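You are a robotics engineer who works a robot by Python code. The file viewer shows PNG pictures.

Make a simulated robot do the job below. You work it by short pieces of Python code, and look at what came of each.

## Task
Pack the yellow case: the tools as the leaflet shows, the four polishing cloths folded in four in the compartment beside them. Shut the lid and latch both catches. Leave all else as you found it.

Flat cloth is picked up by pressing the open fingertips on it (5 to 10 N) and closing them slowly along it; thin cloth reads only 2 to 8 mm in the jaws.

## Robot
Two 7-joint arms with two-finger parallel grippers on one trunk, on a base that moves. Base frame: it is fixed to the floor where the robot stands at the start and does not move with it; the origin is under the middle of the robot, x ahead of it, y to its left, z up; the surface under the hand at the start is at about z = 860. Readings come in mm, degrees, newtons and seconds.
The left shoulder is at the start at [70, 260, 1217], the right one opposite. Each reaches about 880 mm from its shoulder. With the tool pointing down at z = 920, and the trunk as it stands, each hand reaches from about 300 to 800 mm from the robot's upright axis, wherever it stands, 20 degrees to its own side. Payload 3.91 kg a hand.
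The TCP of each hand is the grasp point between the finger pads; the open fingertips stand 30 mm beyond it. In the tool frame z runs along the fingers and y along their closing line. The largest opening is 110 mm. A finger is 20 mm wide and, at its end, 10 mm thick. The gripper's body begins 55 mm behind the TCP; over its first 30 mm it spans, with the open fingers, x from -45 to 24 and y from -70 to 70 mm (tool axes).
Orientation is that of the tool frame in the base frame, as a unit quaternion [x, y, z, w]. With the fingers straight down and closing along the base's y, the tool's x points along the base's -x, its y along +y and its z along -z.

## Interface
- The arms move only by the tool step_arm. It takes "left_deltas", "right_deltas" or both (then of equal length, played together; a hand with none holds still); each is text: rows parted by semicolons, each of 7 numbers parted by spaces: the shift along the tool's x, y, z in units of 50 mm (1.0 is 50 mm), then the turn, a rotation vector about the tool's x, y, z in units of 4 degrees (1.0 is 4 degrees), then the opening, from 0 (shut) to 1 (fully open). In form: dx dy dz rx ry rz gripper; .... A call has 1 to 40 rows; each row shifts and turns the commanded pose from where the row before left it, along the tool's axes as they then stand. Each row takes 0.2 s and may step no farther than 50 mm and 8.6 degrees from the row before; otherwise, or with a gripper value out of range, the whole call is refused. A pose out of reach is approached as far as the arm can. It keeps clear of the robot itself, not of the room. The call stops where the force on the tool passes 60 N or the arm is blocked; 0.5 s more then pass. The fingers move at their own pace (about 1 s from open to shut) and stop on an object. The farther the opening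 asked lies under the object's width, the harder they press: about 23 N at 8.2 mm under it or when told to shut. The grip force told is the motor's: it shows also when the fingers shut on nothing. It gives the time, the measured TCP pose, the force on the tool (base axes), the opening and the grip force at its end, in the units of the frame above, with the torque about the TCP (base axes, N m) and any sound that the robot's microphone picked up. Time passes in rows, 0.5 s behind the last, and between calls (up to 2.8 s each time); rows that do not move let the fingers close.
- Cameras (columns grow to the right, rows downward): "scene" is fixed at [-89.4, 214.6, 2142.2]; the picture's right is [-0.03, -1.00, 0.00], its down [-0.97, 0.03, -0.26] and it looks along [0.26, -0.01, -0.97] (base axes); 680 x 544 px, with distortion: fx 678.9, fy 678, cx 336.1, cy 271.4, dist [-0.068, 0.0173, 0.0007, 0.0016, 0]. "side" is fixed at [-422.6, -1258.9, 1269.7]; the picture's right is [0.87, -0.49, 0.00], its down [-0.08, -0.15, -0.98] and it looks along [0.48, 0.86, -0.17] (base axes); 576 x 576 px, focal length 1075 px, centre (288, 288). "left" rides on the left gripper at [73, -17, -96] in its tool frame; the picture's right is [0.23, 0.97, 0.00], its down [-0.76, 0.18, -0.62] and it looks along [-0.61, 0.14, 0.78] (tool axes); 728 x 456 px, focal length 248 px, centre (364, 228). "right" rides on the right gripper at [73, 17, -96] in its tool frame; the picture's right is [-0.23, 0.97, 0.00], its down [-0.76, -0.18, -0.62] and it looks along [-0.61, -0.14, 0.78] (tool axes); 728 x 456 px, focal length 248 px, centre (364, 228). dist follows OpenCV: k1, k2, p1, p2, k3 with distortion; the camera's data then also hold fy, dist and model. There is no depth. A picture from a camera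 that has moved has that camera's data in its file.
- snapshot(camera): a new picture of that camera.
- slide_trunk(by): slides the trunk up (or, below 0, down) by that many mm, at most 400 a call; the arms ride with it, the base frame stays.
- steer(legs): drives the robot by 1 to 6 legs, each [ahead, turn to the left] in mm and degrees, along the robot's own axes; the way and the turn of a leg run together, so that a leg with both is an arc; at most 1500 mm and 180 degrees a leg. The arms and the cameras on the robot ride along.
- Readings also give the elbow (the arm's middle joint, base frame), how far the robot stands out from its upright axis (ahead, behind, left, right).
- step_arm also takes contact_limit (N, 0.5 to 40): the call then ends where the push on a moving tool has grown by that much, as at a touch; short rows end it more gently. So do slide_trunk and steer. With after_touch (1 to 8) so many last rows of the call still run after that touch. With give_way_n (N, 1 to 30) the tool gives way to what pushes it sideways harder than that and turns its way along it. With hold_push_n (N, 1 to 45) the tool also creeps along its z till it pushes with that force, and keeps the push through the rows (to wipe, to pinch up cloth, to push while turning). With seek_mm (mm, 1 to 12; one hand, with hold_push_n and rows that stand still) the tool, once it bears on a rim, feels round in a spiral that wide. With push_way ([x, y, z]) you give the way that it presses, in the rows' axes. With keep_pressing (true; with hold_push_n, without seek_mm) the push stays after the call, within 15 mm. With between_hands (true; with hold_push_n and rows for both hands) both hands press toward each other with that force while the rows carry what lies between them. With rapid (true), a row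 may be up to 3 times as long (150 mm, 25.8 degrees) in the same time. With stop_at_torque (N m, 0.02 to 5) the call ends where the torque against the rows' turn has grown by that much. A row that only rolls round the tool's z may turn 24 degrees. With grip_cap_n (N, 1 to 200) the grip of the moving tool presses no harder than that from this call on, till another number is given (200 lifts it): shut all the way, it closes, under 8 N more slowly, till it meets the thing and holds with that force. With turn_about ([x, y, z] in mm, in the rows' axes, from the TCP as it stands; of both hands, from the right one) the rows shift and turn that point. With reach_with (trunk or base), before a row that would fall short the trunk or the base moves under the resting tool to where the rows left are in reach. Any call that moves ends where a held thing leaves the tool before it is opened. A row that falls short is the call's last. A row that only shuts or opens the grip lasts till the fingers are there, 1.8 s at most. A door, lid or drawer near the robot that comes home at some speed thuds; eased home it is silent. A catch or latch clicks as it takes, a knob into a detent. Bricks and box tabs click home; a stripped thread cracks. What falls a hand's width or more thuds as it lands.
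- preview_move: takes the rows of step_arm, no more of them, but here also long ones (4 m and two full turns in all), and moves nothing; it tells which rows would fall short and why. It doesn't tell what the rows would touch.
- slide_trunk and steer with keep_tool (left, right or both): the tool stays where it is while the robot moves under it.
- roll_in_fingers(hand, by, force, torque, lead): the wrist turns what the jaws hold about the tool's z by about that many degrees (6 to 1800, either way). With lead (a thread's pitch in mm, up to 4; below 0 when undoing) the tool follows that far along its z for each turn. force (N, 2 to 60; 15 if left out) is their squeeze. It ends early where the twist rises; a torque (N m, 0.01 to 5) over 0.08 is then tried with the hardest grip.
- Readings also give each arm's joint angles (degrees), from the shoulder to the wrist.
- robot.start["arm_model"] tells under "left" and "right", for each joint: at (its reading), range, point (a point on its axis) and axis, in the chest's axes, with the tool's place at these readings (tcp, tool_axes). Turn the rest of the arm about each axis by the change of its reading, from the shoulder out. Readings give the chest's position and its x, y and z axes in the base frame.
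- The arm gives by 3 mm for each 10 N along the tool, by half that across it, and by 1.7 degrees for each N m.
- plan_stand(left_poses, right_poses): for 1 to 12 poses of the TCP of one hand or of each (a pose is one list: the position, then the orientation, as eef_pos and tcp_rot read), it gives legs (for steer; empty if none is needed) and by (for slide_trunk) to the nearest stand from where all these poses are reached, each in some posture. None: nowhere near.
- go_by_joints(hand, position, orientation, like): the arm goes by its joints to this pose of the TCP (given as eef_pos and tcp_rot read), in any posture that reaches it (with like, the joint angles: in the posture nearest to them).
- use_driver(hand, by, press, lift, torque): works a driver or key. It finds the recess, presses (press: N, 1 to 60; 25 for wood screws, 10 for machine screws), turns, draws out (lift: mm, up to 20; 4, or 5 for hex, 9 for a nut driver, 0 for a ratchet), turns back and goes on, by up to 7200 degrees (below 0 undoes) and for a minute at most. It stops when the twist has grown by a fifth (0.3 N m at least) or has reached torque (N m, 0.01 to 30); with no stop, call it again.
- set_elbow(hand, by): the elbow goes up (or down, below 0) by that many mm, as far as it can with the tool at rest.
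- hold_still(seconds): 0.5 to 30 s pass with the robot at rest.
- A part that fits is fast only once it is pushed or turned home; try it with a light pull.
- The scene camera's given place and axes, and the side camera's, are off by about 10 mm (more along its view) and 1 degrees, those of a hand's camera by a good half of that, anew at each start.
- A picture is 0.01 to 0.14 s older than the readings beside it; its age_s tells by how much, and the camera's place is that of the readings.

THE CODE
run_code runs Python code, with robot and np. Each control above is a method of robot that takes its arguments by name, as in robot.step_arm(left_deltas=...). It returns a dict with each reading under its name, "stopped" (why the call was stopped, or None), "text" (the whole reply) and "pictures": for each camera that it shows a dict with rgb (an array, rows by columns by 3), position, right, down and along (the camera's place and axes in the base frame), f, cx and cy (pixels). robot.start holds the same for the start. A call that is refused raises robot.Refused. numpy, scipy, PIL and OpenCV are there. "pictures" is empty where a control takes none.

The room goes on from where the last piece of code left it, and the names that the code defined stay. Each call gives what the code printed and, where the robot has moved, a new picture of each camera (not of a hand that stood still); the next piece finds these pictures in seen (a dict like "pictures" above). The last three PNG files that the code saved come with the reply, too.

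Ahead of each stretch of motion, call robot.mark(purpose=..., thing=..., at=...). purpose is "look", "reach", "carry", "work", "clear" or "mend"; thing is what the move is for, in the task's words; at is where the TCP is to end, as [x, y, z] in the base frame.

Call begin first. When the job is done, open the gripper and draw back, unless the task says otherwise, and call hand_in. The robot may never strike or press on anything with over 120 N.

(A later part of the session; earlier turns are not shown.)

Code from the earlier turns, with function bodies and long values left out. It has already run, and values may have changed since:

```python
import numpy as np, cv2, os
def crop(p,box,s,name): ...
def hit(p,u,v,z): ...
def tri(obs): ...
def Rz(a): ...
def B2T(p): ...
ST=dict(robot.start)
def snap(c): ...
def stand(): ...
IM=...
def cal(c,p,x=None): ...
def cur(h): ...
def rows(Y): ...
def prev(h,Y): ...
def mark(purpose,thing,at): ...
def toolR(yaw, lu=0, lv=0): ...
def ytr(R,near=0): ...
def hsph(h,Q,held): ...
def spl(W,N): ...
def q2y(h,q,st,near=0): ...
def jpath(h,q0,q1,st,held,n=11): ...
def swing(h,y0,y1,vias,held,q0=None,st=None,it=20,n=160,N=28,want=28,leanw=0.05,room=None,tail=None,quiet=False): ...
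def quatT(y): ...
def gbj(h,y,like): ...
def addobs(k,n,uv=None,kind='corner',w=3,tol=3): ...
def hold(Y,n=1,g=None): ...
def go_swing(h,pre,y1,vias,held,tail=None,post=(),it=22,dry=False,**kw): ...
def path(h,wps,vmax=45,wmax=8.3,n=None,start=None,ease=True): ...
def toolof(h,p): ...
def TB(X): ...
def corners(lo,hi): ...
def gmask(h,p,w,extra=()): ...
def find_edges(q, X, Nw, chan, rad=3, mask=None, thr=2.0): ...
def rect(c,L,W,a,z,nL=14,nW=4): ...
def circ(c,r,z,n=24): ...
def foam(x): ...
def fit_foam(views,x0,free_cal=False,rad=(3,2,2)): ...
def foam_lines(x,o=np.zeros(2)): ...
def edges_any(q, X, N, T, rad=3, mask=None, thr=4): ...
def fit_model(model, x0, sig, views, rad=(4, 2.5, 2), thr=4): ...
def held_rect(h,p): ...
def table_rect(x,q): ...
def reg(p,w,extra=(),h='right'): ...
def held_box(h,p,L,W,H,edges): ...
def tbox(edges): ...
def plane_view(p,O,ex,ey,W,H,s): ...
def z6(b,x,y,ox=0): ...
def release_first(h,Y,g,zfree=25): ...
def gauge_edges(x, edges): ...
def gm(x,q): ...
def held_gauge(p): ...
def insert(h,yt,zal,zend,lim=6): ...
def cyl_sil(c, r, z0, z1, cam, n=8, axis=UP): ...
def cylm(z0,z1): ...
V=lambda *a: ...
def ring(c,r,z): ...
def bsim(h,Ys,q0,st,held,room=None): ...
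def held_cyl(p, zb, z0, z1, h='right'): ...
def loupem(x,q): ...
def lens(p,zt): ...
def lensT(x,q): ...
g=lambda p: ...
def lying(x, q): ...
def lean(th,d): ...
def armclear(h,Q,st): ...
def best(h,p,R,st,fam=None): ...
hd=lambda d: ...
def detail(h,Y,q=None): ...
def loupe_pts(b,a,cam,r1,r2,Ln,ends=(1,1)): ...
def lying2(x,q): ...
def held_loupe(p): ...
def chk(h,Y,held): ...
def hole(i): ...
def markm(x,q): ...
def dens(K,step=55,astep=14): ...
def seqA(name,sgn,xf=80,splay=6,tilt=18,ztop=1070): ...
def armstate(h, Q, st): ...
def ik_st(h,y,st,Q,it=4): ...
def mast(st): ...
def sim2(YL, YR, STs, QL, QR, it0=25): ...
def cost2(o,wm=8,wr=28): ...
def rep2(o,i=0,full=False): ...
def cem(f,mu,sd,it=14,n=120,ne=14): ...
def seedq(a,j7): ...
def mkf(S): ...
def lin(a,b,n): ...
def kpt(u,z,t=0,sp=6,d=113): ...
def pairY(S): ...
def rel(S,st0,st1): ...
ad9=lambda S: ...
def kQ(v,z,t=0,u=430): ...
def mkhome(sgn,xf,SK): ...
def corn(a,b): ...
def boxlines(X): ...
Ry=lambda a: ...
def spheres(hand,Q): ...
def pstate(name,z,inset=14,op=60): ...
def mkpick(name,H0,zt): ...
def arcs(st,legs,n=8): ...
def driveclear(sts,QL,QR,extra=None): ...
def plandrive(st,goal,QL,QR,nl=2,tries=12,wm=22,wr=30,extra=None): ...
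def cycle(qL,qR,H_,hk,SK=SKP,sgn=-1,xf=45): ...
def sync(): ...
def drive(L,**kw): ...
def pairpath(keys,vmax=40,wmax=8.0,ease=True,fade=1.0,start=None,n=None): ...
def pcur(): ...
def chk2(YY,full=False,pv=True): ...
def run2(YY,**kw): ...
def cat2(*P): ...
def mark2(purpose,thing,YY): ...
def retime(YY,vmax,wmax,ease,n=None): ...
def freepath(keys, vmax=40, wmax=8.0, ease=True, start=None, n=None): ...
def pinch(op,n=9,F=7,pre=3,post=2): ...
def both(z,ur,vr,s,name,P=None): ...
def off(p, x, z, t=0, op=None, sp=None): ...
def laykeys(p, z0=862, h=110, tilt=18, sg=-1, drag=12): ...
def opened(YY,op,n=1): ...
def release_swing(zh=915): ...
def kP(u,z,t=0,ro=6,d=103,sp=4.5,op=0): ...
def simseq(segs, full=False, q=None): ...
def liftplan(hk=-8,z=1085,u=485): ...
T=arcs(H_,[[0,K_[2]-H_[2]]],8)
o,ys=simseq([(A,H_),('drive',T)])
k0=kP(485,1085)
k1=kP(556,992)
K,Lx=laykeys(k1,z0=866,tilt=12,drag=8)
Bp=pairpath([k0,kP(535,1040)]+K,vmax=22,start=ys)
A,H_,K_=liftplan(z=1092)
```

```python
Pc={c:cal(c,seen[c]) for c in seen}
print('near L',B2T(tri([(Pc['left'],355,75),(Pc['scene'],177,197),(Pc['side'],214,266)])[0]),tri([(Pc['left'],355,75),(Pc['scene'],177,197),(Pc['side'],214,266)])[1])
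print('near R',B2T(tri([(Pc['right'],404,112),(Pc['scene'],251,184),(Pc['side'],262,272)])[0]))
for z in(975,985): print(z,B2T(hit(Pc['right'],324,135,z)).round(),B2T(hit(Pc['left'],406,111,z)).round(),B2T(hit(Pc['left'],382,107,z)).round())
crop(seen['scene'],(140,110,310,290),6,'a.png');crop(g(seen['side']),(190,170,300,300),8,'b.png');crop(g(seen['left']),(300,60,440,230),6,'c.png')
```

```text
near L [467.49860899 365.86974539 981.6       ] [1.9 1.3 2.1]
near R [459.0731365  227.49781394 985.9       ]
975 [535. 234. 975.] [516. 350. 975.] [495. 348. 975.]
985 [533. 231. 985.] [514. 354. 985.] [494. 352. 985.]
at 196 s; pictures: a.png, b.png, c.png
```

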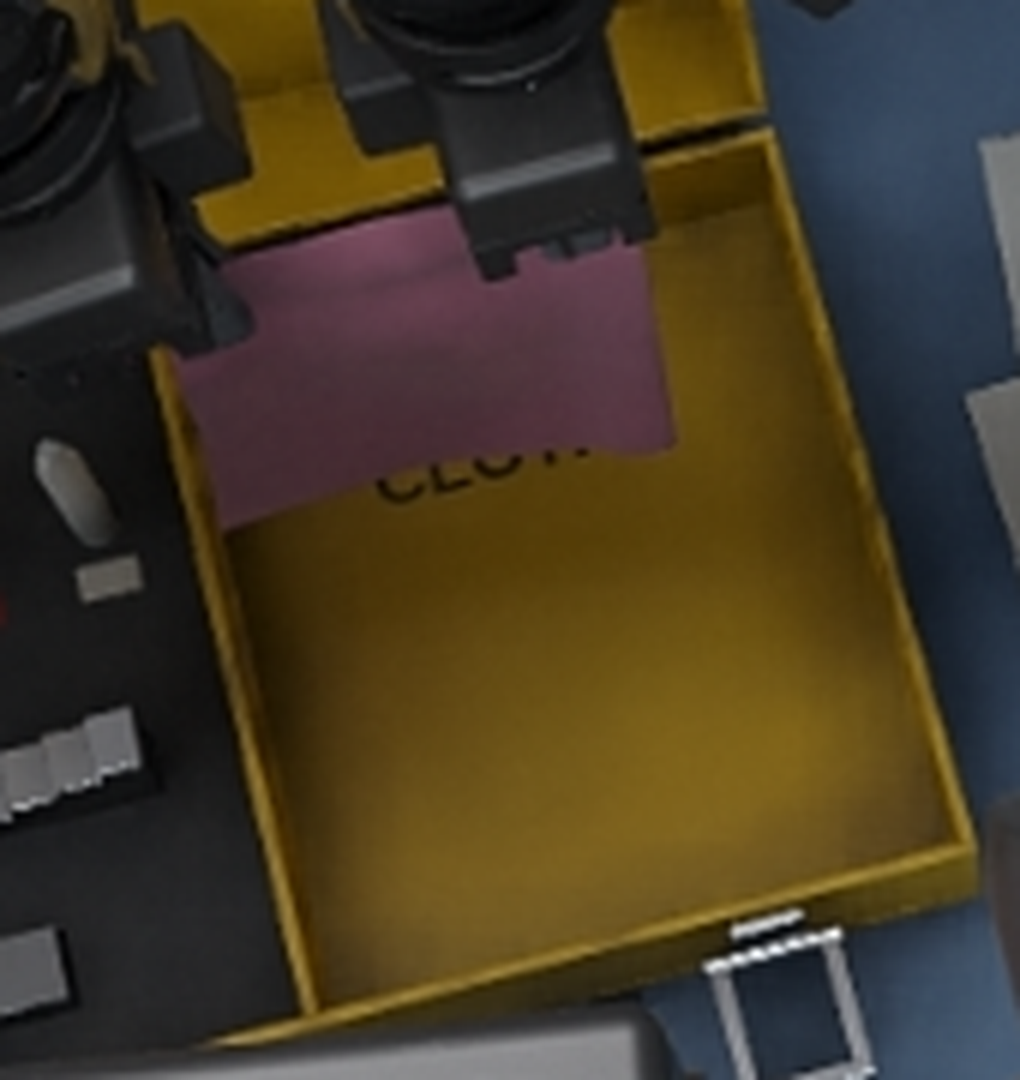

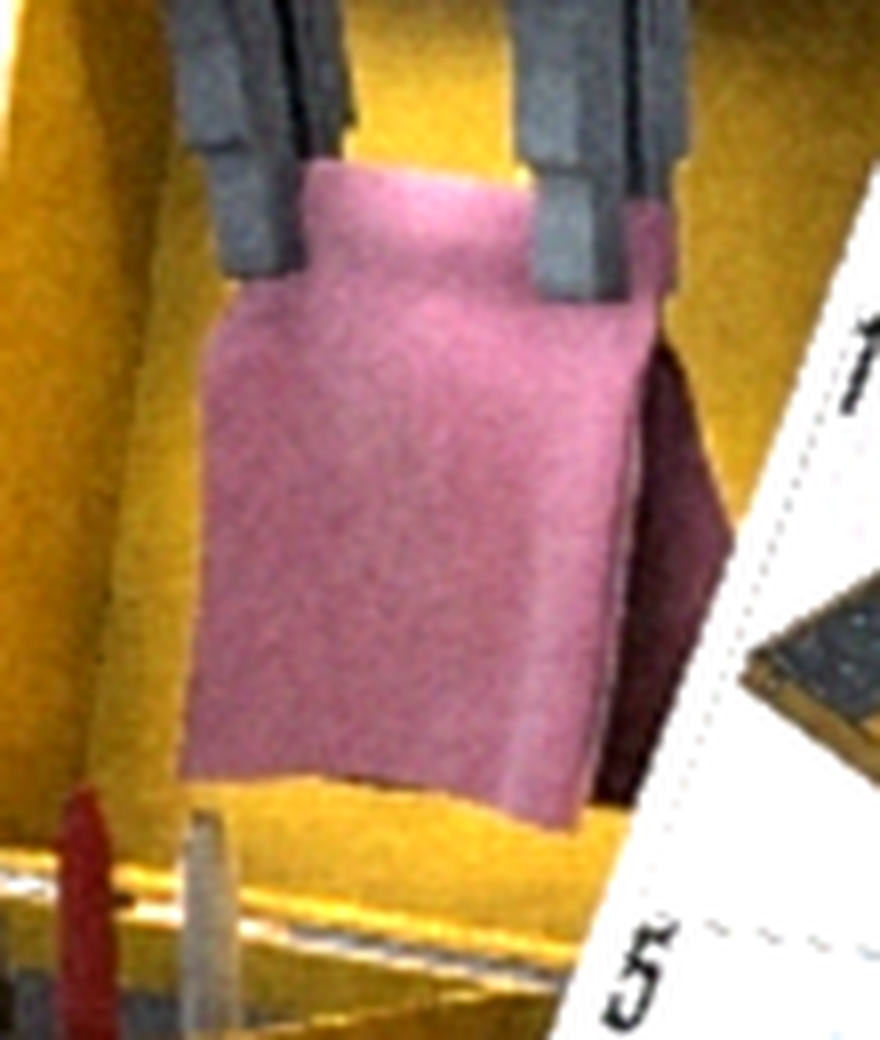

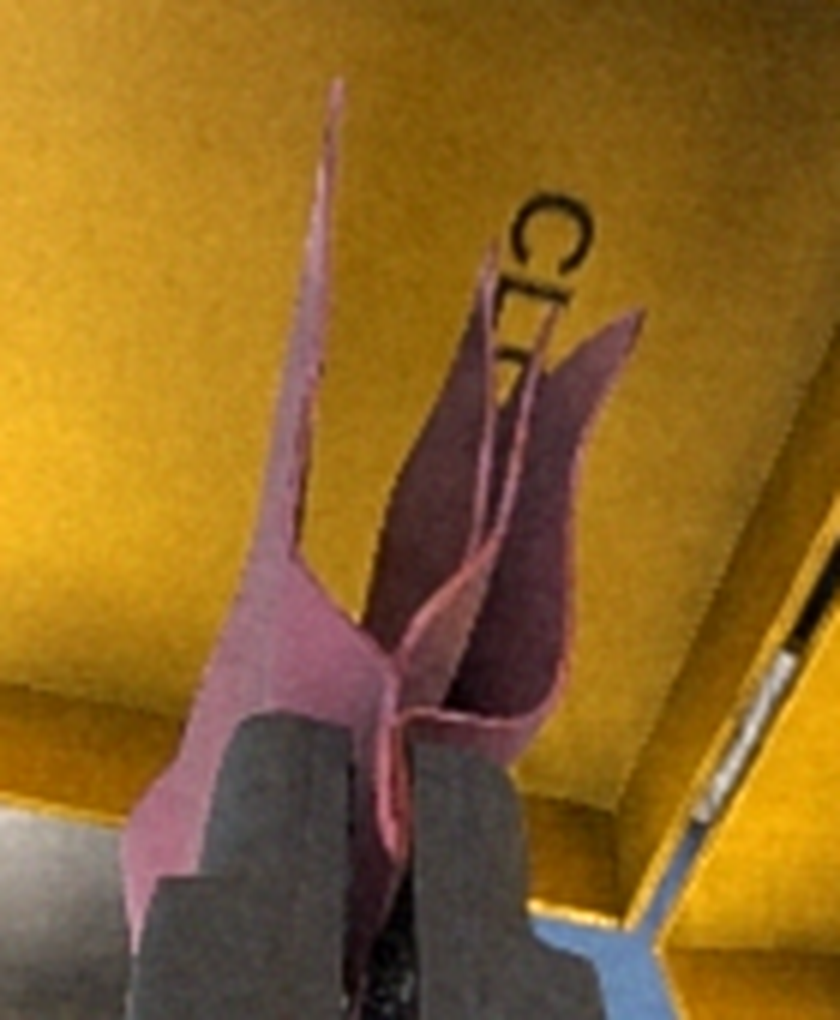

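```python
def kP(u,z,t=0,ro=6,d=103,sp=4.5,op=0,v=293): return np.array([u,v+(u-459)*0.024,z,91.4,d,t,sp,op,ro])
def layin(z0=866,uf=400,h=105,t=13):
    p=pcur();d=p[4]
    return pairpath([p,kP(530,z0+h+68,t*.4,d=d),kP(uf+143,z0+h+28,t*.8,d=d),kP(uf+128,z0+h+2,t,d=d),kP(uf+92,z0+h-17,t,d=d),kP(uf+52,z0+55,t,d=d),kP(uf+20,z0+26,t,d=d),kP(uf,z0+14,t,d=d)],vmax=20)
YY=layin();o=chk2(YY,full=True)
```

```text
16 rows
  L margin 7 (j2 @16) room 27 (case @16) body -5 maxdq 5 [109.   2. -97. 109. -68.  10. 119.] [  87.  -16. -118.  115.  -69.  -31.  138.]
  R margin 9 (j4 @16) room 14 (leaflet @10) body 45 maxdq 6 [ 118.   20. -112.  121.  -68.   17.   90.] [  91.   10. -130.  135.  -66.  -38.  112.]
  arms -2 @16 mast 186
0 [109.   2. -97. 109. -68.  10. 119.] 15 79 23 | [ 118.   20. -112.  121.  -68.   17.   90.] 15 79 56 | 17
1 [108.   2. -98. 108. -68.  10. 118.] 15 71 24 | [ 117.   19. -112.  119.  -68.   16.   89.] 16 70 55 | 17
2 [ 107.    2. -100.  106.  -68.    7.  115.] 16 56 25 | [ 116.   18. -114.  117.  -67.   13.   87.] 16 55 54 | 18
3 [ 105.    2. -102.  105.  -67.    5.  113.] 16 44 25 | [ 114.   18. -115.  115.  -67.   10.   86.] 17 43 54 | 18
4 [ 104.    2. -103.  104.  -66.    1.  112.] 17 39 25 | [ 112.   17. -116.  114.  -65.    6.   86.] 18 38 53 | 18
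5 [ 102.    1. -105.  104.  -66.   -3.  112.] 18 41 24 | [ 109.   17. -117.  114.  -64.    1.   86.] 19 37 54 | 18
6 [ 101.   -0. -107.  104.  -65.   -8.  112.] 19 50 23 | [ 107.   17. -118.  115.  -63.   -5.   86.] 20 30 54 | 18
7 [  99.   -1. -109.  106.  -65.  -12.  114.] 19 70 21 | [ 105.   17. -119.  117.  -63.  -10.   88.] 21 23 54 | 18
8 [  98.   -3. -110.  108.  -65.  -15.  117.] 18 90 19 | [ 104.   17. -120.  120.  -63.  -14.   91.] 21 19 54 | 18
9 [  97.   -4. -110.  110.  -66.  -17.  121.] 18 92 16 | [ 103.   16. -121.  124.  -63.  -17.   94.] 20 15 54 | 18
10 [  96.   -6. -111.  112.  -67.  -19.  124.] 17 84 13 | [ 102.   16. -122.  126.  -63.  -20.   97.] 17 14 53 | 18
11 [  94.   -7. -112.  113.  -67.  -21.  127.] 15 75 11 | [ 100.   15. -123.  128.  -64.  -23.   99.] 15 14 52 | 18
12 [  93.   -9. -113.  114.  -67.  -23.  129.] 13 68 8 | [  98.   14. -124.  130.  -64.  -26.  102.] 13 15 51 | 17
13 [  91.  -11. -115.  114.  -68.  -26.  131.] 12 56 4 | [  96.   13. -126.  131.  -64.  -29.  104.] 12 16 50 | 12
14 [  89.  -13. -116.  114.  -68.  -28.  133.] 10 42 1 | [  94.   12. -127.  132.  -65.  -33.  106.] 11 19 48 | 7
15 [  87.  -15. -117.  115.  -69.  -30.  136.] 8 31 -2 | [  92.   11. -129.  134.  -66.  -36.  110.] 10 23 46 | 1
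16 [  87.  -16. -118.  115.  -69.  -31.  138.] 7 27 -4 | [  91.   10. -130.  135.  -66.  -38.  112.] 9 26 44 | -1
every row is in reach
at 197 s; pictures: scene, side
```

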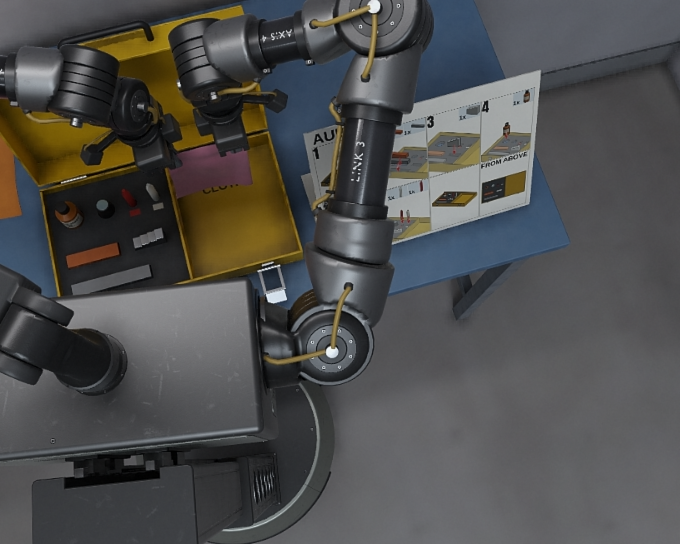

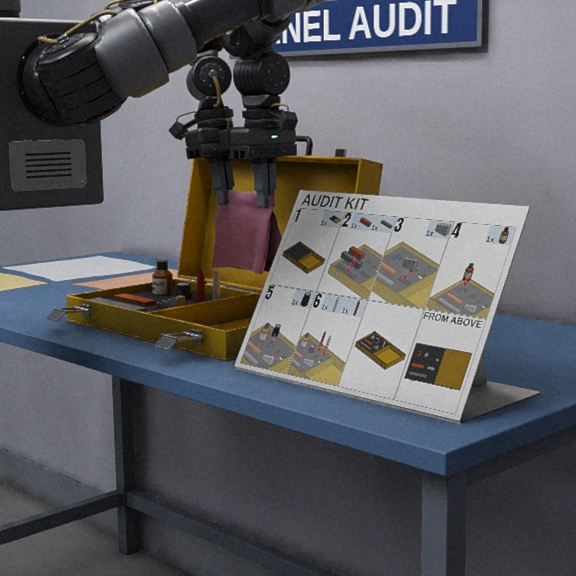

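```python
def kP(u,z,t=0,ro=7,d=103,sp=5.7,op=0,v=293): return np.array([u,v+(u-459)*0.024,z,91.4,d,t,sp,op,ro])
YY=layin(uf=408);o=chk2(YY,pv=False)
mark2('carry','pink cloth',YY);r=run2(YY)
```

```text
17 rows
  L margin 10 (j2 @17) room 27 (case @17) body 0 maxdq 4 [109.   2. -97. 109. -68.  10. 119.] [  86.  -13. -118.  115.  -68.  -33.  135.]
  R margin 11 (j4 @17) room 14 (leaflet @12) body 47 maxdq 5 [ 118.   20. -112.  121.  -68.   17.   90.] [  91.   11. -129.  133.  -65.  -37.  109.]
  arms 11 @17 mast 186
t=200.6 stop=None
 left T[399.5 348.7 909.1] F[-0.3 -1.1  0.3] w3.9 g23.6 q[  86  -13 -117  116  -68  -33  135] el[ 517.  534. 1259.]
 right T[402.7 241.4 909.6] F[0.3 1.5 0.9] w3.6 g7.3 q[  91   11 -129  133  -65  -37  109] el[ 468.   77. 1285.] chest [  69.  446. 1300.] {"left joints allow a turn about the tool's z of": [180.0, -40.0], "right joints allow a turn about the tool's z of": [60.0, -280.0]}
 pair [407.8 291.6 880.5  91.8 101.4  12.8   5.7   0.    7.1]
at 201 s; pictures: scene, right, left, side
```

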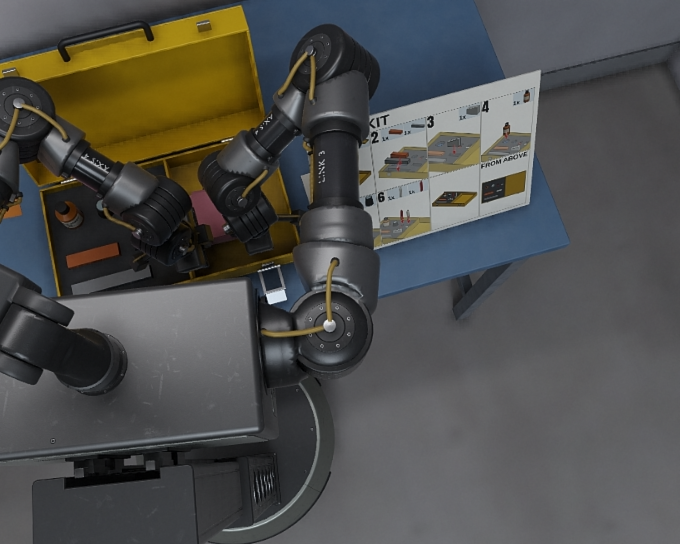

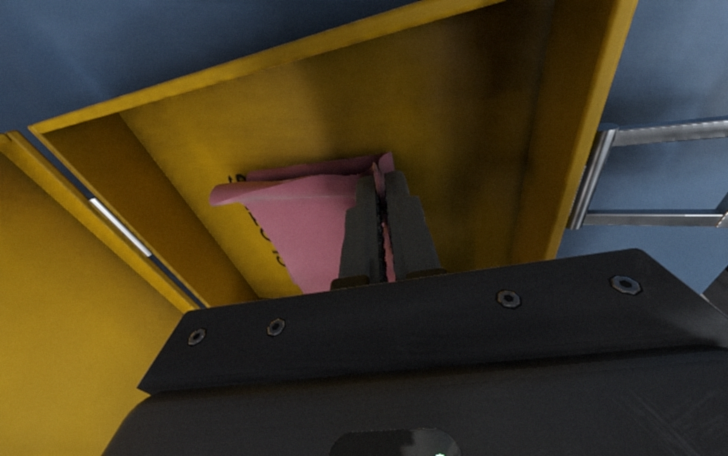

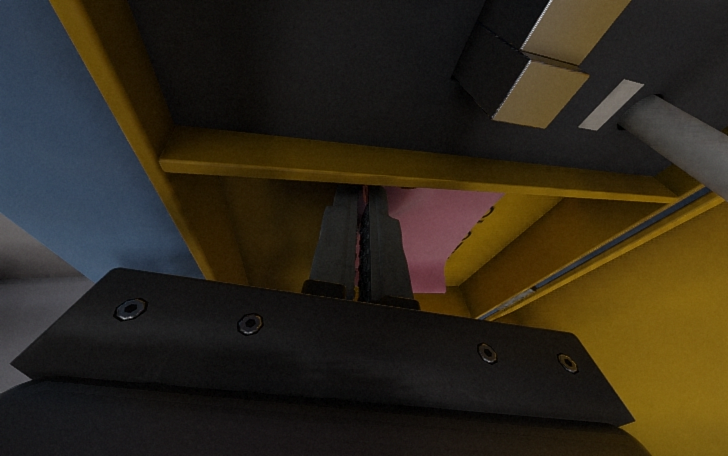

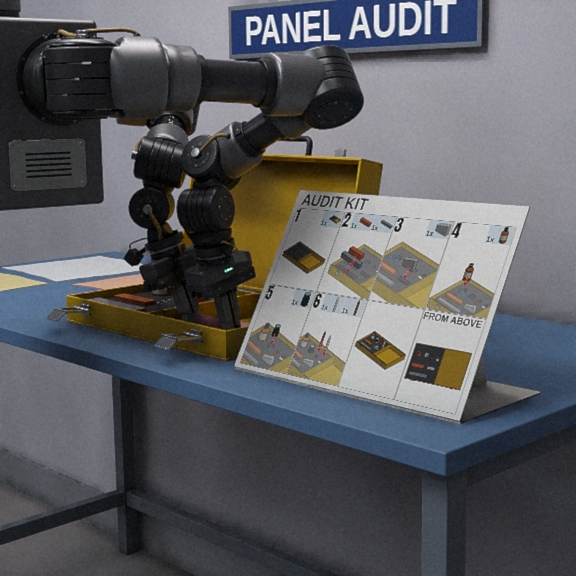

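```python
crop(np.clip(seen['right']['rgb']*2.0,0,255).astype(np.uint8),(180,120,440,310),5,'a.png');crop(np.clip(seen['left']['rgb']*2.5,0,255).astype(np.uint8),(320,160,540,320),5,'b.png')
both(870,(340,590),(180,390),3.5,'c.png')
```

```text
at 201 s; pictures: a.png, b.png, c.png
```

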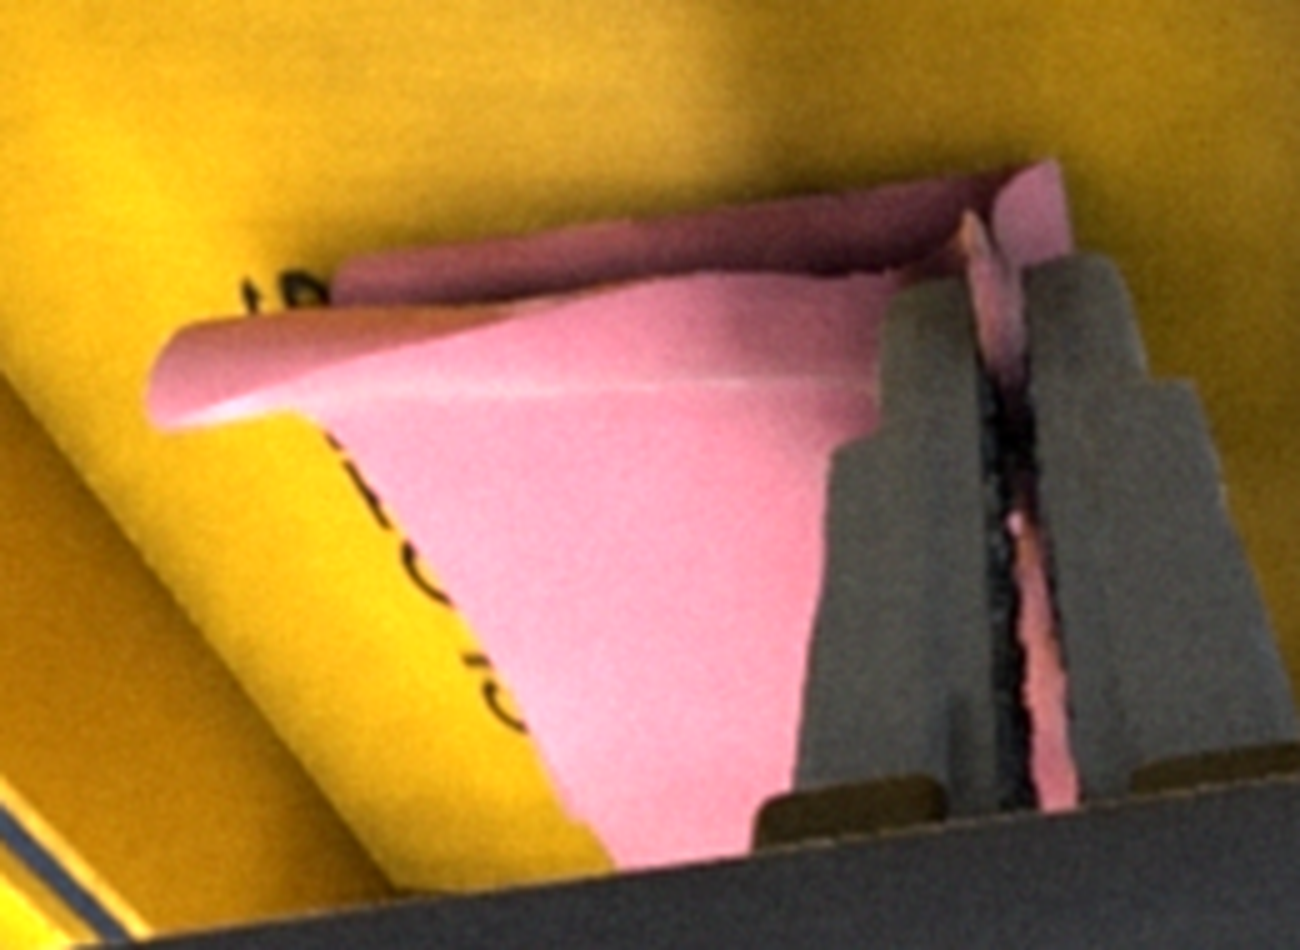

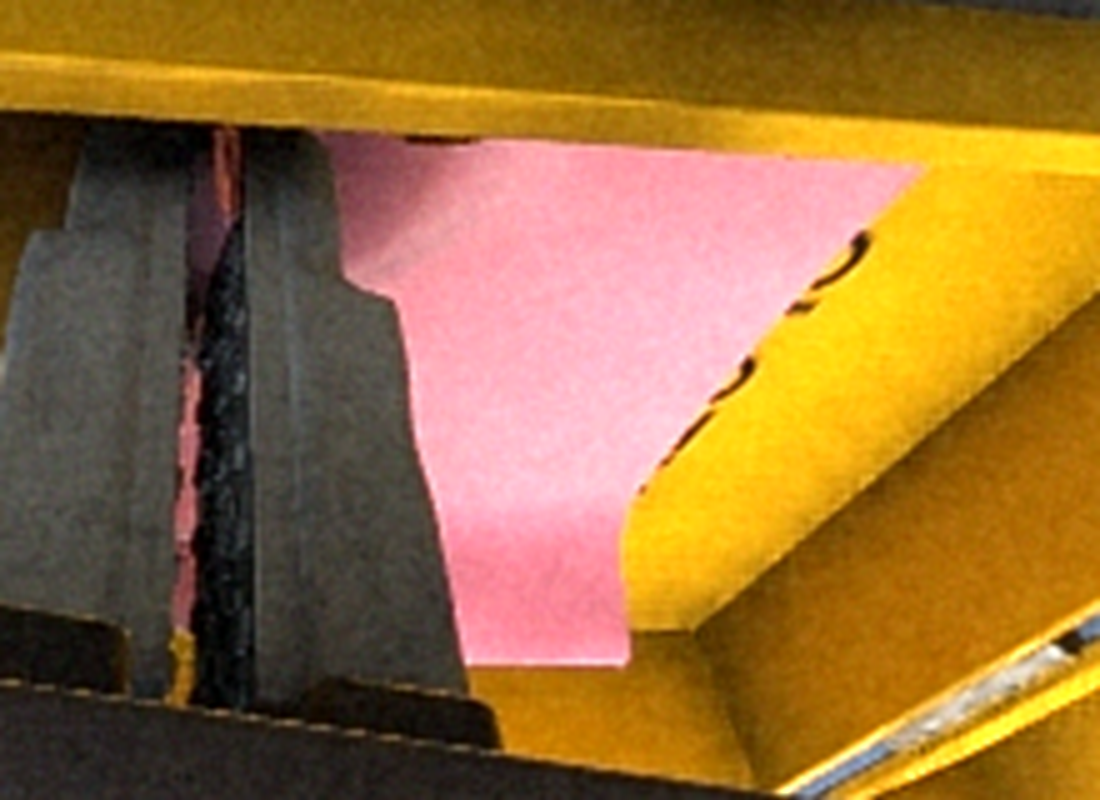

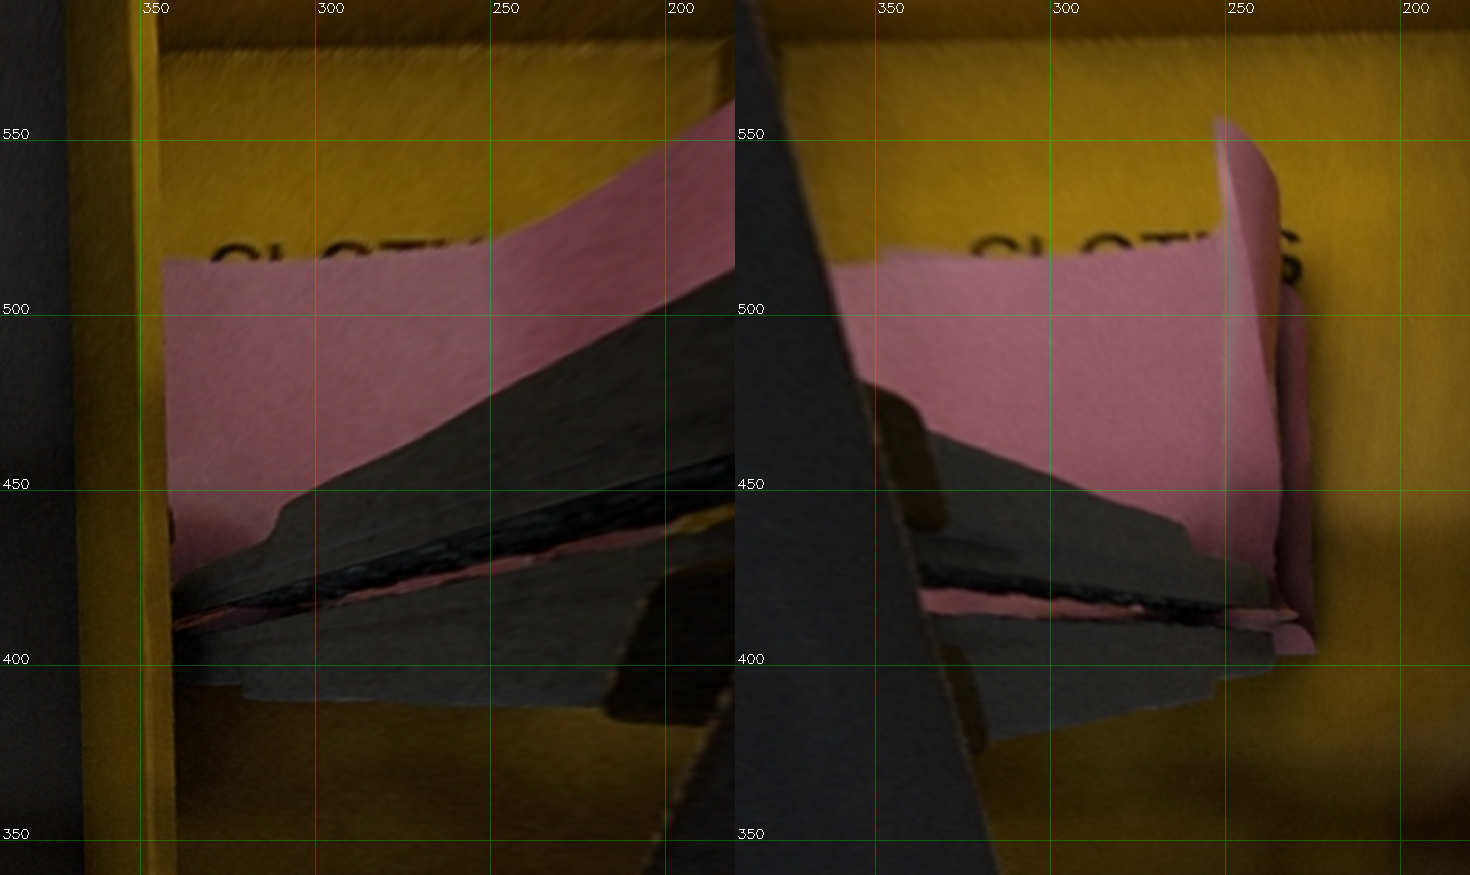

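```python
e=pcur();y0=[cur('left')[None],cur('right')[None]];B=opened(y0,26);e2=e.copy();e2[7]=26;d_=e[4]
Cc=pairpath([e2,kP(394,893,12,d=d_+2,op=36),kP(390,915,10,d=d_+5,op=44),kP(402,940,5,d=d_+10,op=44,v=298)],vmax=25,start=(B[0][-1],B[1][-1]))
YY=cat2(B,Cc);o=chk2(YY,pv=False)
mark2('clear','pink cloth',YY);r=run2(YY)
P={h:snap(h) for h in('left','right')};both(870,(340,590),(180,390),3.5,'a.png',P);crop(g(P['right']),(180,60,480,310),4,'b.png')
```

```text
5 rows
  L margin 9 (j2 @2) room 27 (case @1) body -1 maxdq 5 [  86.  -13. -117.  116.  -67.  -33.  134.] [  92.   -6. -109.  122.  -67.  -21.  134.]
  R margin 5 (j4 @3) room 22 (leaflet @0) body 45 maxdq 9 [  91.   11. -129.  133.  -65.  -37.  109.] [ 100.   14. -123.  136.  -64.  -18.  107.]
  arms 9 @2 mast 187
t=202.5 stop=None
 left T[397.3 358.9 969.1] F[-0.1  0.  -0.1] w42.9 g0.0 q[  92   -7 -108  122  -68  -21  134] el[ 534.  570. 1302.]
 right T[400.4 241.4 969.8] F[-0.2 -0.1  0.4] w42.9 g0.0 q[ 100   14 -123  136  -64  -18  107] el[ 459.   59. 1349.] chest [  69.  446. 1300.] {"left joints allow a turn about the tool's z of": [310.0, -40.0], "right joints allow a turn about the tool's z of": [60.0, -280.0]}
 pair [401.6 296.6 939.9  91.5 111.7   5.1   5.7  44.    6.9]
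at 202 s; pictures: scene, right, left, side, a.png, b.png
```

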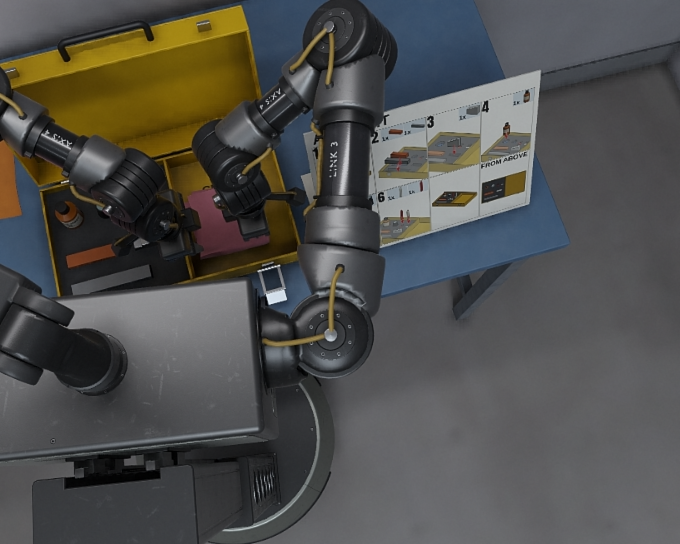

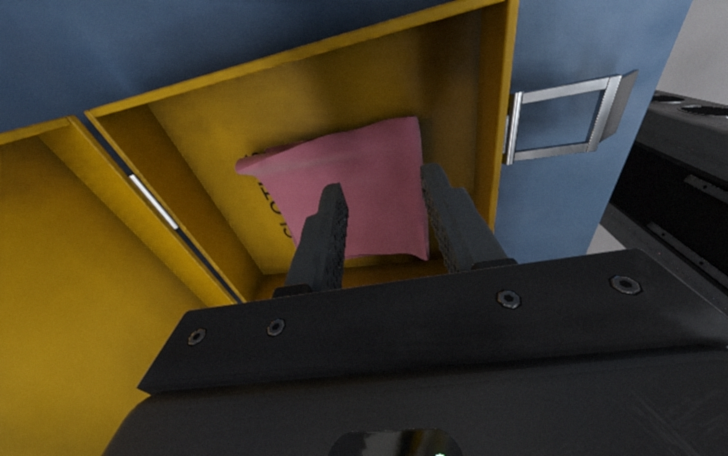

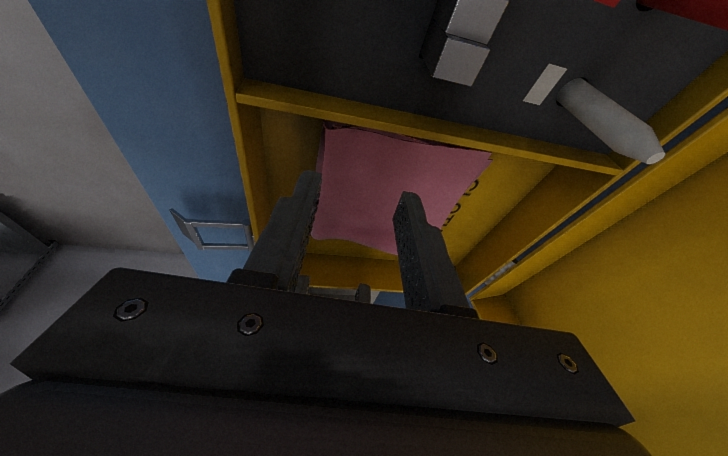

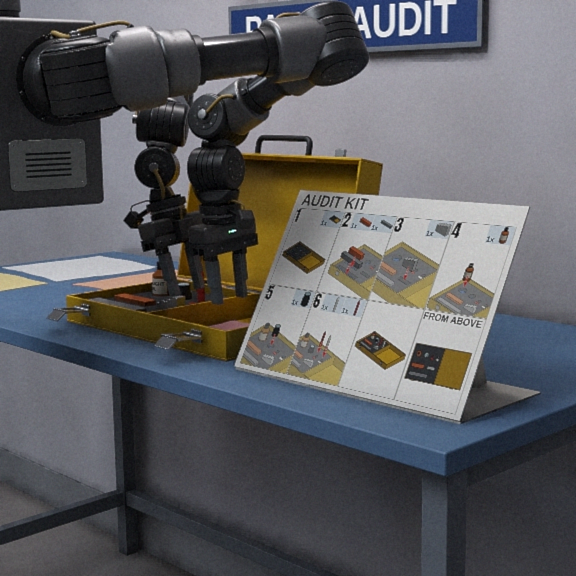

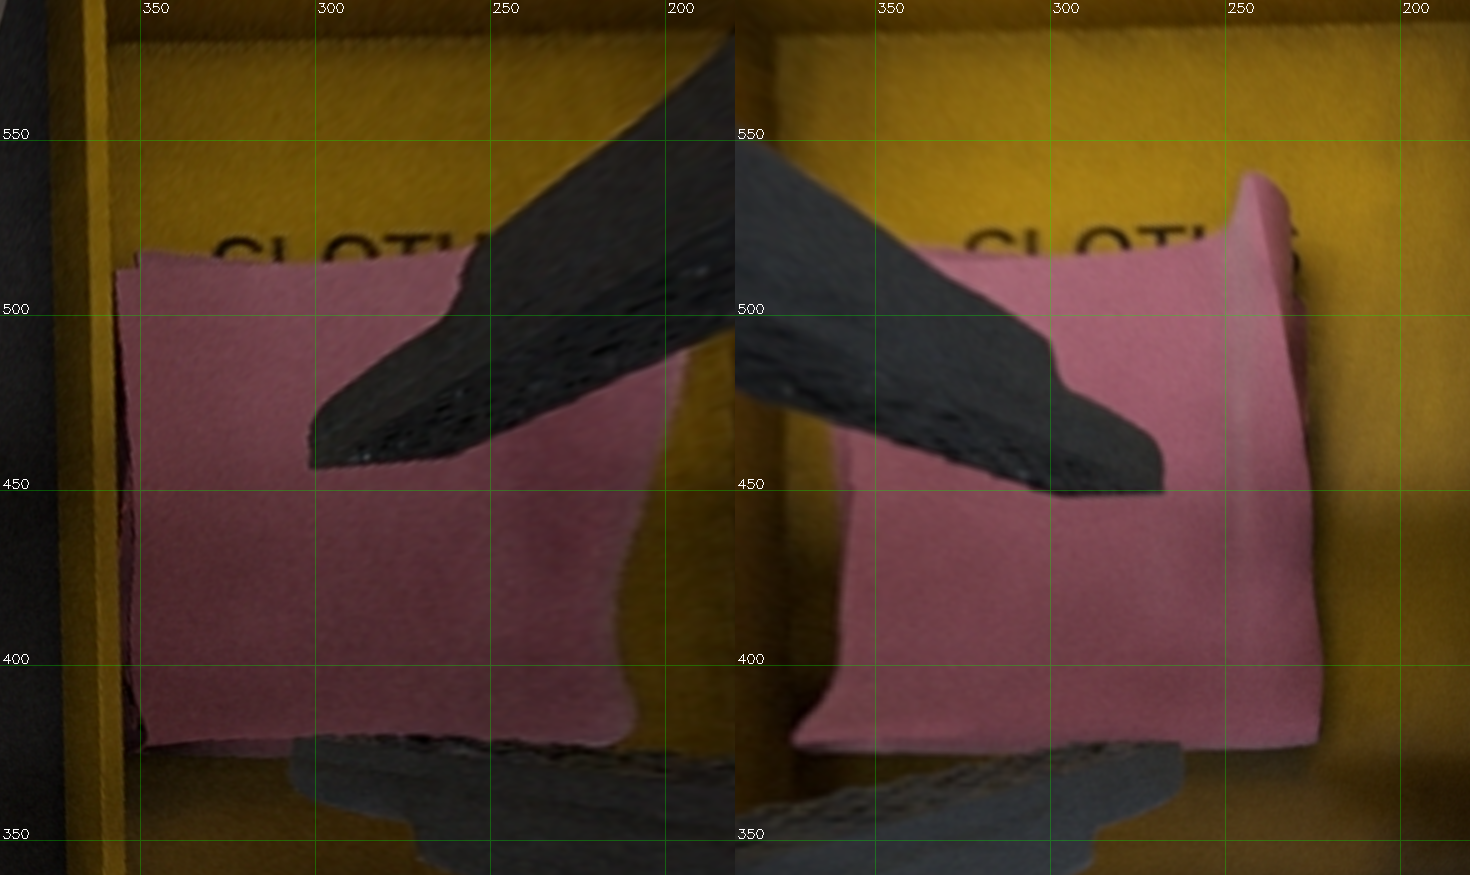

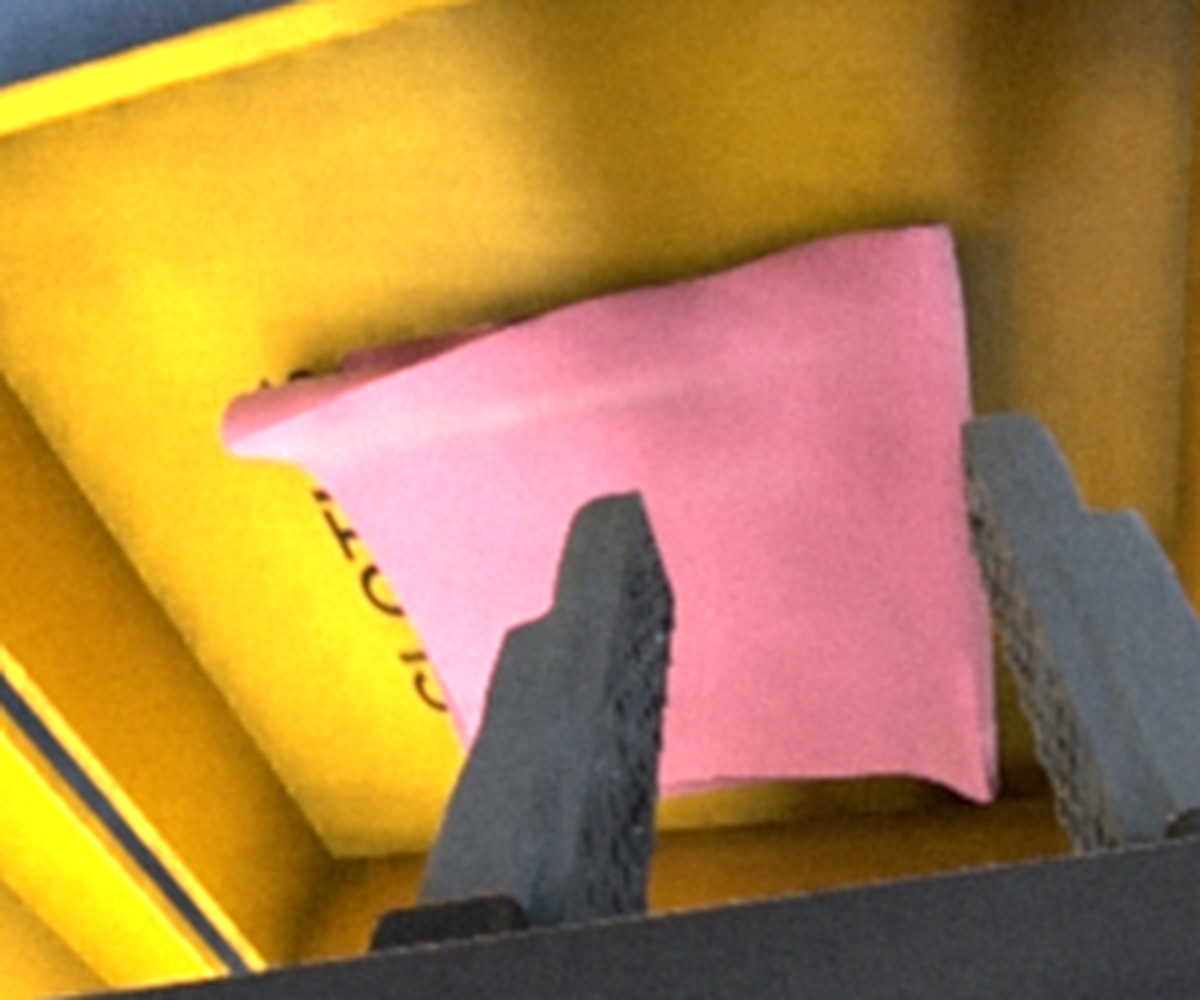

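```python
IM['L10']=('left',P['left']);IM['R10']=('right',P['right'])
H0=np.array(stand());H0[2]=50
def mkpick2(name,qL,qR,ro=0,inset=15,sp=0):
    s0=pstate(name,930,inset);s1=pstate(name,862,inset);s2=pstate(name,960,inset)
    for s in(s0,s1,s2): s[8]=ro;s[6]=sp
    def f(X):
        n=len(X);S_=np.c_[X[:,:3],np.full(n,1300)];YL,YR=pairY(np.array([s0,s1,s2]))
        o=sim2(YL,YR,np.repeat(S_[:,None],3,1),np.tile(qL,(n,1)),np.tile(qR,(n,1)));return cost2(o,wr=16),o
    return f
qL=np.array([96,9,-112,114,-67,-4,138.]);qR=np.array([102,7,-125,85,-56,15,44.])
f=mkpick2('orange',qL,qR)
for hh in(30,35,40,45,50):
    for v in(560,600,640,680):
        u=208-(v-700)*0.0235;X=np.array([[u,v,hh]]);X[0,0]+=mast(np.array([[u,v,hh,0]]))[0]-30;c,o=f(X)
        print(hh,X[0,:2].round(),'L',o['mgL'].min().round(),o['jL'][0,o['mgL'].argmin()],o['dbL'].min().round(),'R',o['mgR'].min().round(),o['jR'][0,o['mgR'].argmin()],o['drR'].min().round(),o['dbR'].min().round(),o['QR'][0,1].round(),'chord',np.degrees(np.arctan2(v-446,X[0,0]-70)).round())
```

```text
30 [184. 560.] L 13.0 5.0 29.0 R -13.0 3.0 16.0 2.0 [  85.  -13. -147.   31.  -43.   44.    5.] chord 45.0
30 [183. 600.] L 11.0 7.0 20.0 R -13.0 3.0 7.0 4.0 [  82.  -12. -147.   23.  -51.   44.   -7.] chord 54.0
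30 [182. 640.] L 7.0 7.0 10.0 R 11.0 3.0 21.0 23.0 [  89.   -3. -143.   46.  -45.   33.    1.] chord 60.0
30 [181. 680.] L 4.0 7.0 -0.0 R 13.0 3.0 21.0 36.0 [  92.    4. -141.   58.  -44.   26.    1.] chord 65.0
35 [173. 560.] L 13.0 5.0 15.0 R -13.0 3.0 8.0 10.0 [  83.   -8. -147.   27.  -47.   44.   -0.] chord 48.0
35 [172. 600.] L 13.0 5.0 6.0 R 9.0 3.0 21.0 25.0 [  87.   -2. -145.   40.  -45.   37.    1.] chord 56.0
35 [171. 640.] L 8.0 2.0 -3.0 R 12.0 3.0 21.0 39.0 [  91.    6. -142.   54.  -45.   28.    2.] chord 62.0
35 [170. 680.] L 3.0 2.0 -12.0 R 13.0 3.0 21.0 50.0 [  93.   12. -141.   64.  -44.   23.    2.] chord 67.0
40 [163. 560.] L 10.0 2.0 0.0 R 7.0 3.0 19.0 25.0 [  84.   -2. -147.   30.  -47.   42.   -1.] chord 51.0
40 [162. 600.] L 6.0 2.0 -8.0 R 11.0 3.0 21.0 41.0 [  90.    7. -143.   49.  -45.   31.    2.] chord 59.0
40 [161. 640.] L 1.0 2.0 -16.0 R 13.0 3.0 21.0 53.0 [  92.   14. -141.   60.  -44.   25.    3.] chord 65.0
40 [160. 680.] L -20.0 2.0 -25.0 R 13.0 3.0 21.0 64.0 [  94.   20. -141.   69.  -44.   20.    3.] chord 69.0
45 [152. 560.] L 1.0 2.0 -16.0 R 9.0 3.0 21.0 43.0 [  88.    9. -145.   43.  -45.   35.    3.] chord 54.0
45 [151. 600.] L 0.0 2.0 -23.0 R 12.0 3.0 21.0 56.0 [  91.   16. -142.   56.  -44.   27.    3.] chord 62.0
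45 [150. 640.] L -20.0 2.0 -24.0 R 13.0 3.0 21.0 67.0 [  94.   22. -141.   66.  -44.   22.    3.] chord 68.0
45 [149. 680.] L -20.0 2.0 -24.0 R 13.0 3.0 21.0 77.0 [  95.   28. -141.   73.  -44.   17.    2.] chord 71.0
50 [142. 560.] L -20.0 2.0 -25.0 R 11.0 3.0 21.0 59.0 [  90.   18. -143.   51.  -44.   30.    3.] chord 58.0
50 [141. 600.] L -20.0 2.0 -26.0 R 12.0 3.0 21.0 71.0 [  93.   24. -142.   62.  -44.   24.    4.] chord 65.0
50 [140. 640.] L -20.0 2.0 -32.0 R 13.0 3.0 21.0 81.0 [  95.   30. -141.   70.  -44.   19.    3.] chord 70.0
50 [139. 680.] L -20.0 2.0 -27.0 R 12.0 3.0 21.0 90.0 [  96.   36. -142.   77.  -44.   15.    2.] chord 74.0
at 202 s; pictures: none, as the robot has not moved
```

```python
SK2=np.array([kP(480,1090),kP(530,1045,5),kP(550,1005,10),kP(536,980,13),kP(460,928,13),kP(420,886,13),kP(400,920,10),kP(410,1000,0)])
def mkall(name,sgn,qL,qR,W0=None,SK=SK2,vmin=780,vmax_=880,fixed=None):
    s0=pstate(name,930,17);s1=pstate(name,862,17);s2=pstate(name,965,17)
    for s in(s0,s1,s2): s[8]=-1.5;s[6]=-1.5 if name in('orange','white') else 0
    def f(X):
        n=len(X);S_=np.c_[X[:,:3],np.full(n,1300)];K_=S_.copy();K_[:,2]=X[:,6];B=lambda s:np.tile(s,(n,1));a=np.radians(X[:,5]-90);w=np.c_[np.cos(a),np.sin(a)]*sgn
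        def s(x,z,da=0,d=s0[4],t=0,sp=0): return np.c_[X[:,3:5]+w*x,np.full(n,z),X[:,5]+da,np.tile([d,t,sp,60,0],(n,1))]
        ks=[B(s0),B(s1),B(s2),s(-105,985),s(30,872,t=-sgn*14),s(52,915,t=-sgn*8),s(0,915,-90,113,0,5),s(0,864,-90,104,0,3),s(0,985,-90,104,0,5),rel(SK[0],K_,S_)]
        S=np.concatenate([ks[0][:,None]]+[lin(p,q_,m) for p,q_,m in zip(ks[:-1],ks[1:],(1,2,3,3,1,5,1,2,4))],1);N=S.shape[1];T=lin(S_,K_,6)
        S=np.concatenate([S,rel(S[:,-1:],np.repeat(S_[:,None],6,1),T),np.tile(SK[1:],(n,1,1))],1);STs=np.concatenate([np.repeat(S_[:,None],N,1),T,np.repeat(K_[:,None],len(SK)-1,1)],1)
        YL,YR=pairY(S);o=sim2(YL,YR,STs,np.tile(qL,(n,1)),np.tile(qR,(n,1)))
        return cost2(o,wr=22)+np.maximum(0,vmin-X[:,4])+np.maximum(0,X[:,4]-vmax_)+0.02*np.abs(X[:,5]-180),o
    return f
for sgn in(-1,1):
    f=mkall('orange',sgn,qL,qR);c,x=cem(f,[175,630,32,570,860,165,-35],[10,25,3,40,25,8,8],it=16,n=90,ne=12);print(sgn,'cost %.1f'%c,x.round(1));o=f(x[None])[1];rep2(o)
    for k in('mgL','mgR','drL','drR','dbL','aa'): print('   ',k,o[k][0].round().astype(int).tolist())
```

```text
-1 cost 64.2 [160.8 586.7  37.8 551.8 872.  168.6 -33. ]
  L margin 3 (j2 @34) room 20 (lidtop @25) body -13 maxdq 32 [  93.  -13. -112.   75.  -70.   11.  144.] [ 96.  -9. -98. 121. -75. -12. 164.]
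  R margin 8 (j3 @1) room -12 (hook2 @25) body 6 maxdq 26 [  96.    3. -143.   49.  -49.   37.    2.] [ 105.   20. -112.  129.  -69.    0.   72.]
  arms 8 @16 mast 36
    mgL [10, 8, 9, 10, 12, 13, 14, 13, 11, 7, 8, 13, 19, 23, 26, 22, 20, 22, 23, 20, 17, 14, 11, 11, 11, 11, 11, 11, 11, 11, 10, 9, 7, 3, 3, 8]
    mgR [11, 8, 11, 12, 17, 18, 12, 25, 30, 32, 29, 24, 21, 18, 16, 15, 17, 13, 10, 11, 10, 9, 9, 9, 9, 9, 9, 9, 9, 13, 17, 19, 20, 17, 12, 15]
    drL [113, 72, 113, 114, 179, 189, 196, 154, 112, 69, 119, 120, 122, 124, 125, 126, 75, 136, 196, 223, 231, 206, 179, 119, 56, 20, 25, 46, 84, 38, 40, 70, 67, 33, 70, 89]
    drR [23, 23, 23, 23, 66, 111, 126, 97, 69, 18, 55, 48, 29, 29, 53, 51, 26, 57, 92, 83, 55, 64, 89, 21, -3, -12, -4, 27, 84, 38, 37, 23, 14, 18, 37, 48]
    dbL [0, -4, -1, 1, 22, 42, 60, 48, 32, 12, 17, 31, 39, 39, 33, 24, 19, 23, 25, 33, 38, 36, 25, 25, 25, 25, 25, 25, 25, 31, 28, 20, -1, -13, -13, 7]
    aa [65, 55, 64, 67, 89, 104, 108, 124, 129, 135, 135, 121, 100, 77, 54, 32, 8, 18, 23, 23, 24, 24, 25, 25, 25, 25, 25, 25, 25, 25, 25, 25, 25, 25, 25, 25]
1 cost 93.7 [152.4 658.   32.4 566.9 878.1 154.6 -42.8]
  L margin 6 (j2 @1) room -3 (lidtop @25) body -8 maxdq 33 [  92.  -15. -111.   78.  -71.    9.  154.] [ 96.  -4. -99. 113. -75. -10. 161.]
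  R margin 7 (j5 @18) room -29 (handle @26) body 20 maxdq 32 [  98.    6. -142.   56.  -48.   33.   -1.] [ 104.   17. -112.  111.  -70.    5.   48.]
  arms -2 @16 mast 27
    mgL [8, 6, 7, 8, 10, 10, 8, 14, 18, 22, 18, 18, 20, 23, 22, 17, 15, 17, 19, 21, 18, 15, 10, 10, 10, 10, 10, 10, 10, 10, 10, 9, 8, 8, 7, 9]
    mgR [12, 10, 12, 13, 23, 26, 23, 23, 23, 19, 22, 19, 18, 17, 14, 11, 14, 10, 7, 8, 8, 8, 8, 8, 8, 8, 8, 8, 8, 14, 20, 23, 25, 28, 24, 14]
    drL [113, 72, 113, 114, 137, 179, 196, 154, 112, 69, 119, 120, 122, 124, 125, 126, 75, 136, 196, 223, 249, 242, 213, 125, 53, -3, 1, 30, 84, 38, 40, 70, 68, 33, 70, 91]
    drR [23, 23, 23, 23, 88, 51, 21, 69, 93, 69, 94, 78, 62, 51, 46, 49, 22, 55, 90, 104, 92, 131, 159, 57, -4, -11, -29, 11, 84, 38, 37, 23, 14, 18, 37, 48]
    dbL [-4, -8, -5, -3, 7, 13, 15, 33, 46, 52, 53, 48, 40, 31, 23, 15, 11, 14, 16, 28, 37, 39, 33, 33, 33, 33, 33, 33, 33, 38, 36, 28, 8, -3, -3, 16]
    aa [69, 62, 68, 71, 118, 132, 141, 134, 128, 116, 121, 120, 100, 77, 54, 24, -2, 9, 22, 23, 24, 24, 25, 25, 25, 25, 25, 25, 25, 25, 25, 25, 25, 25, 25, 25]
at 202 s; pictures: none, as the robot has not moved
```

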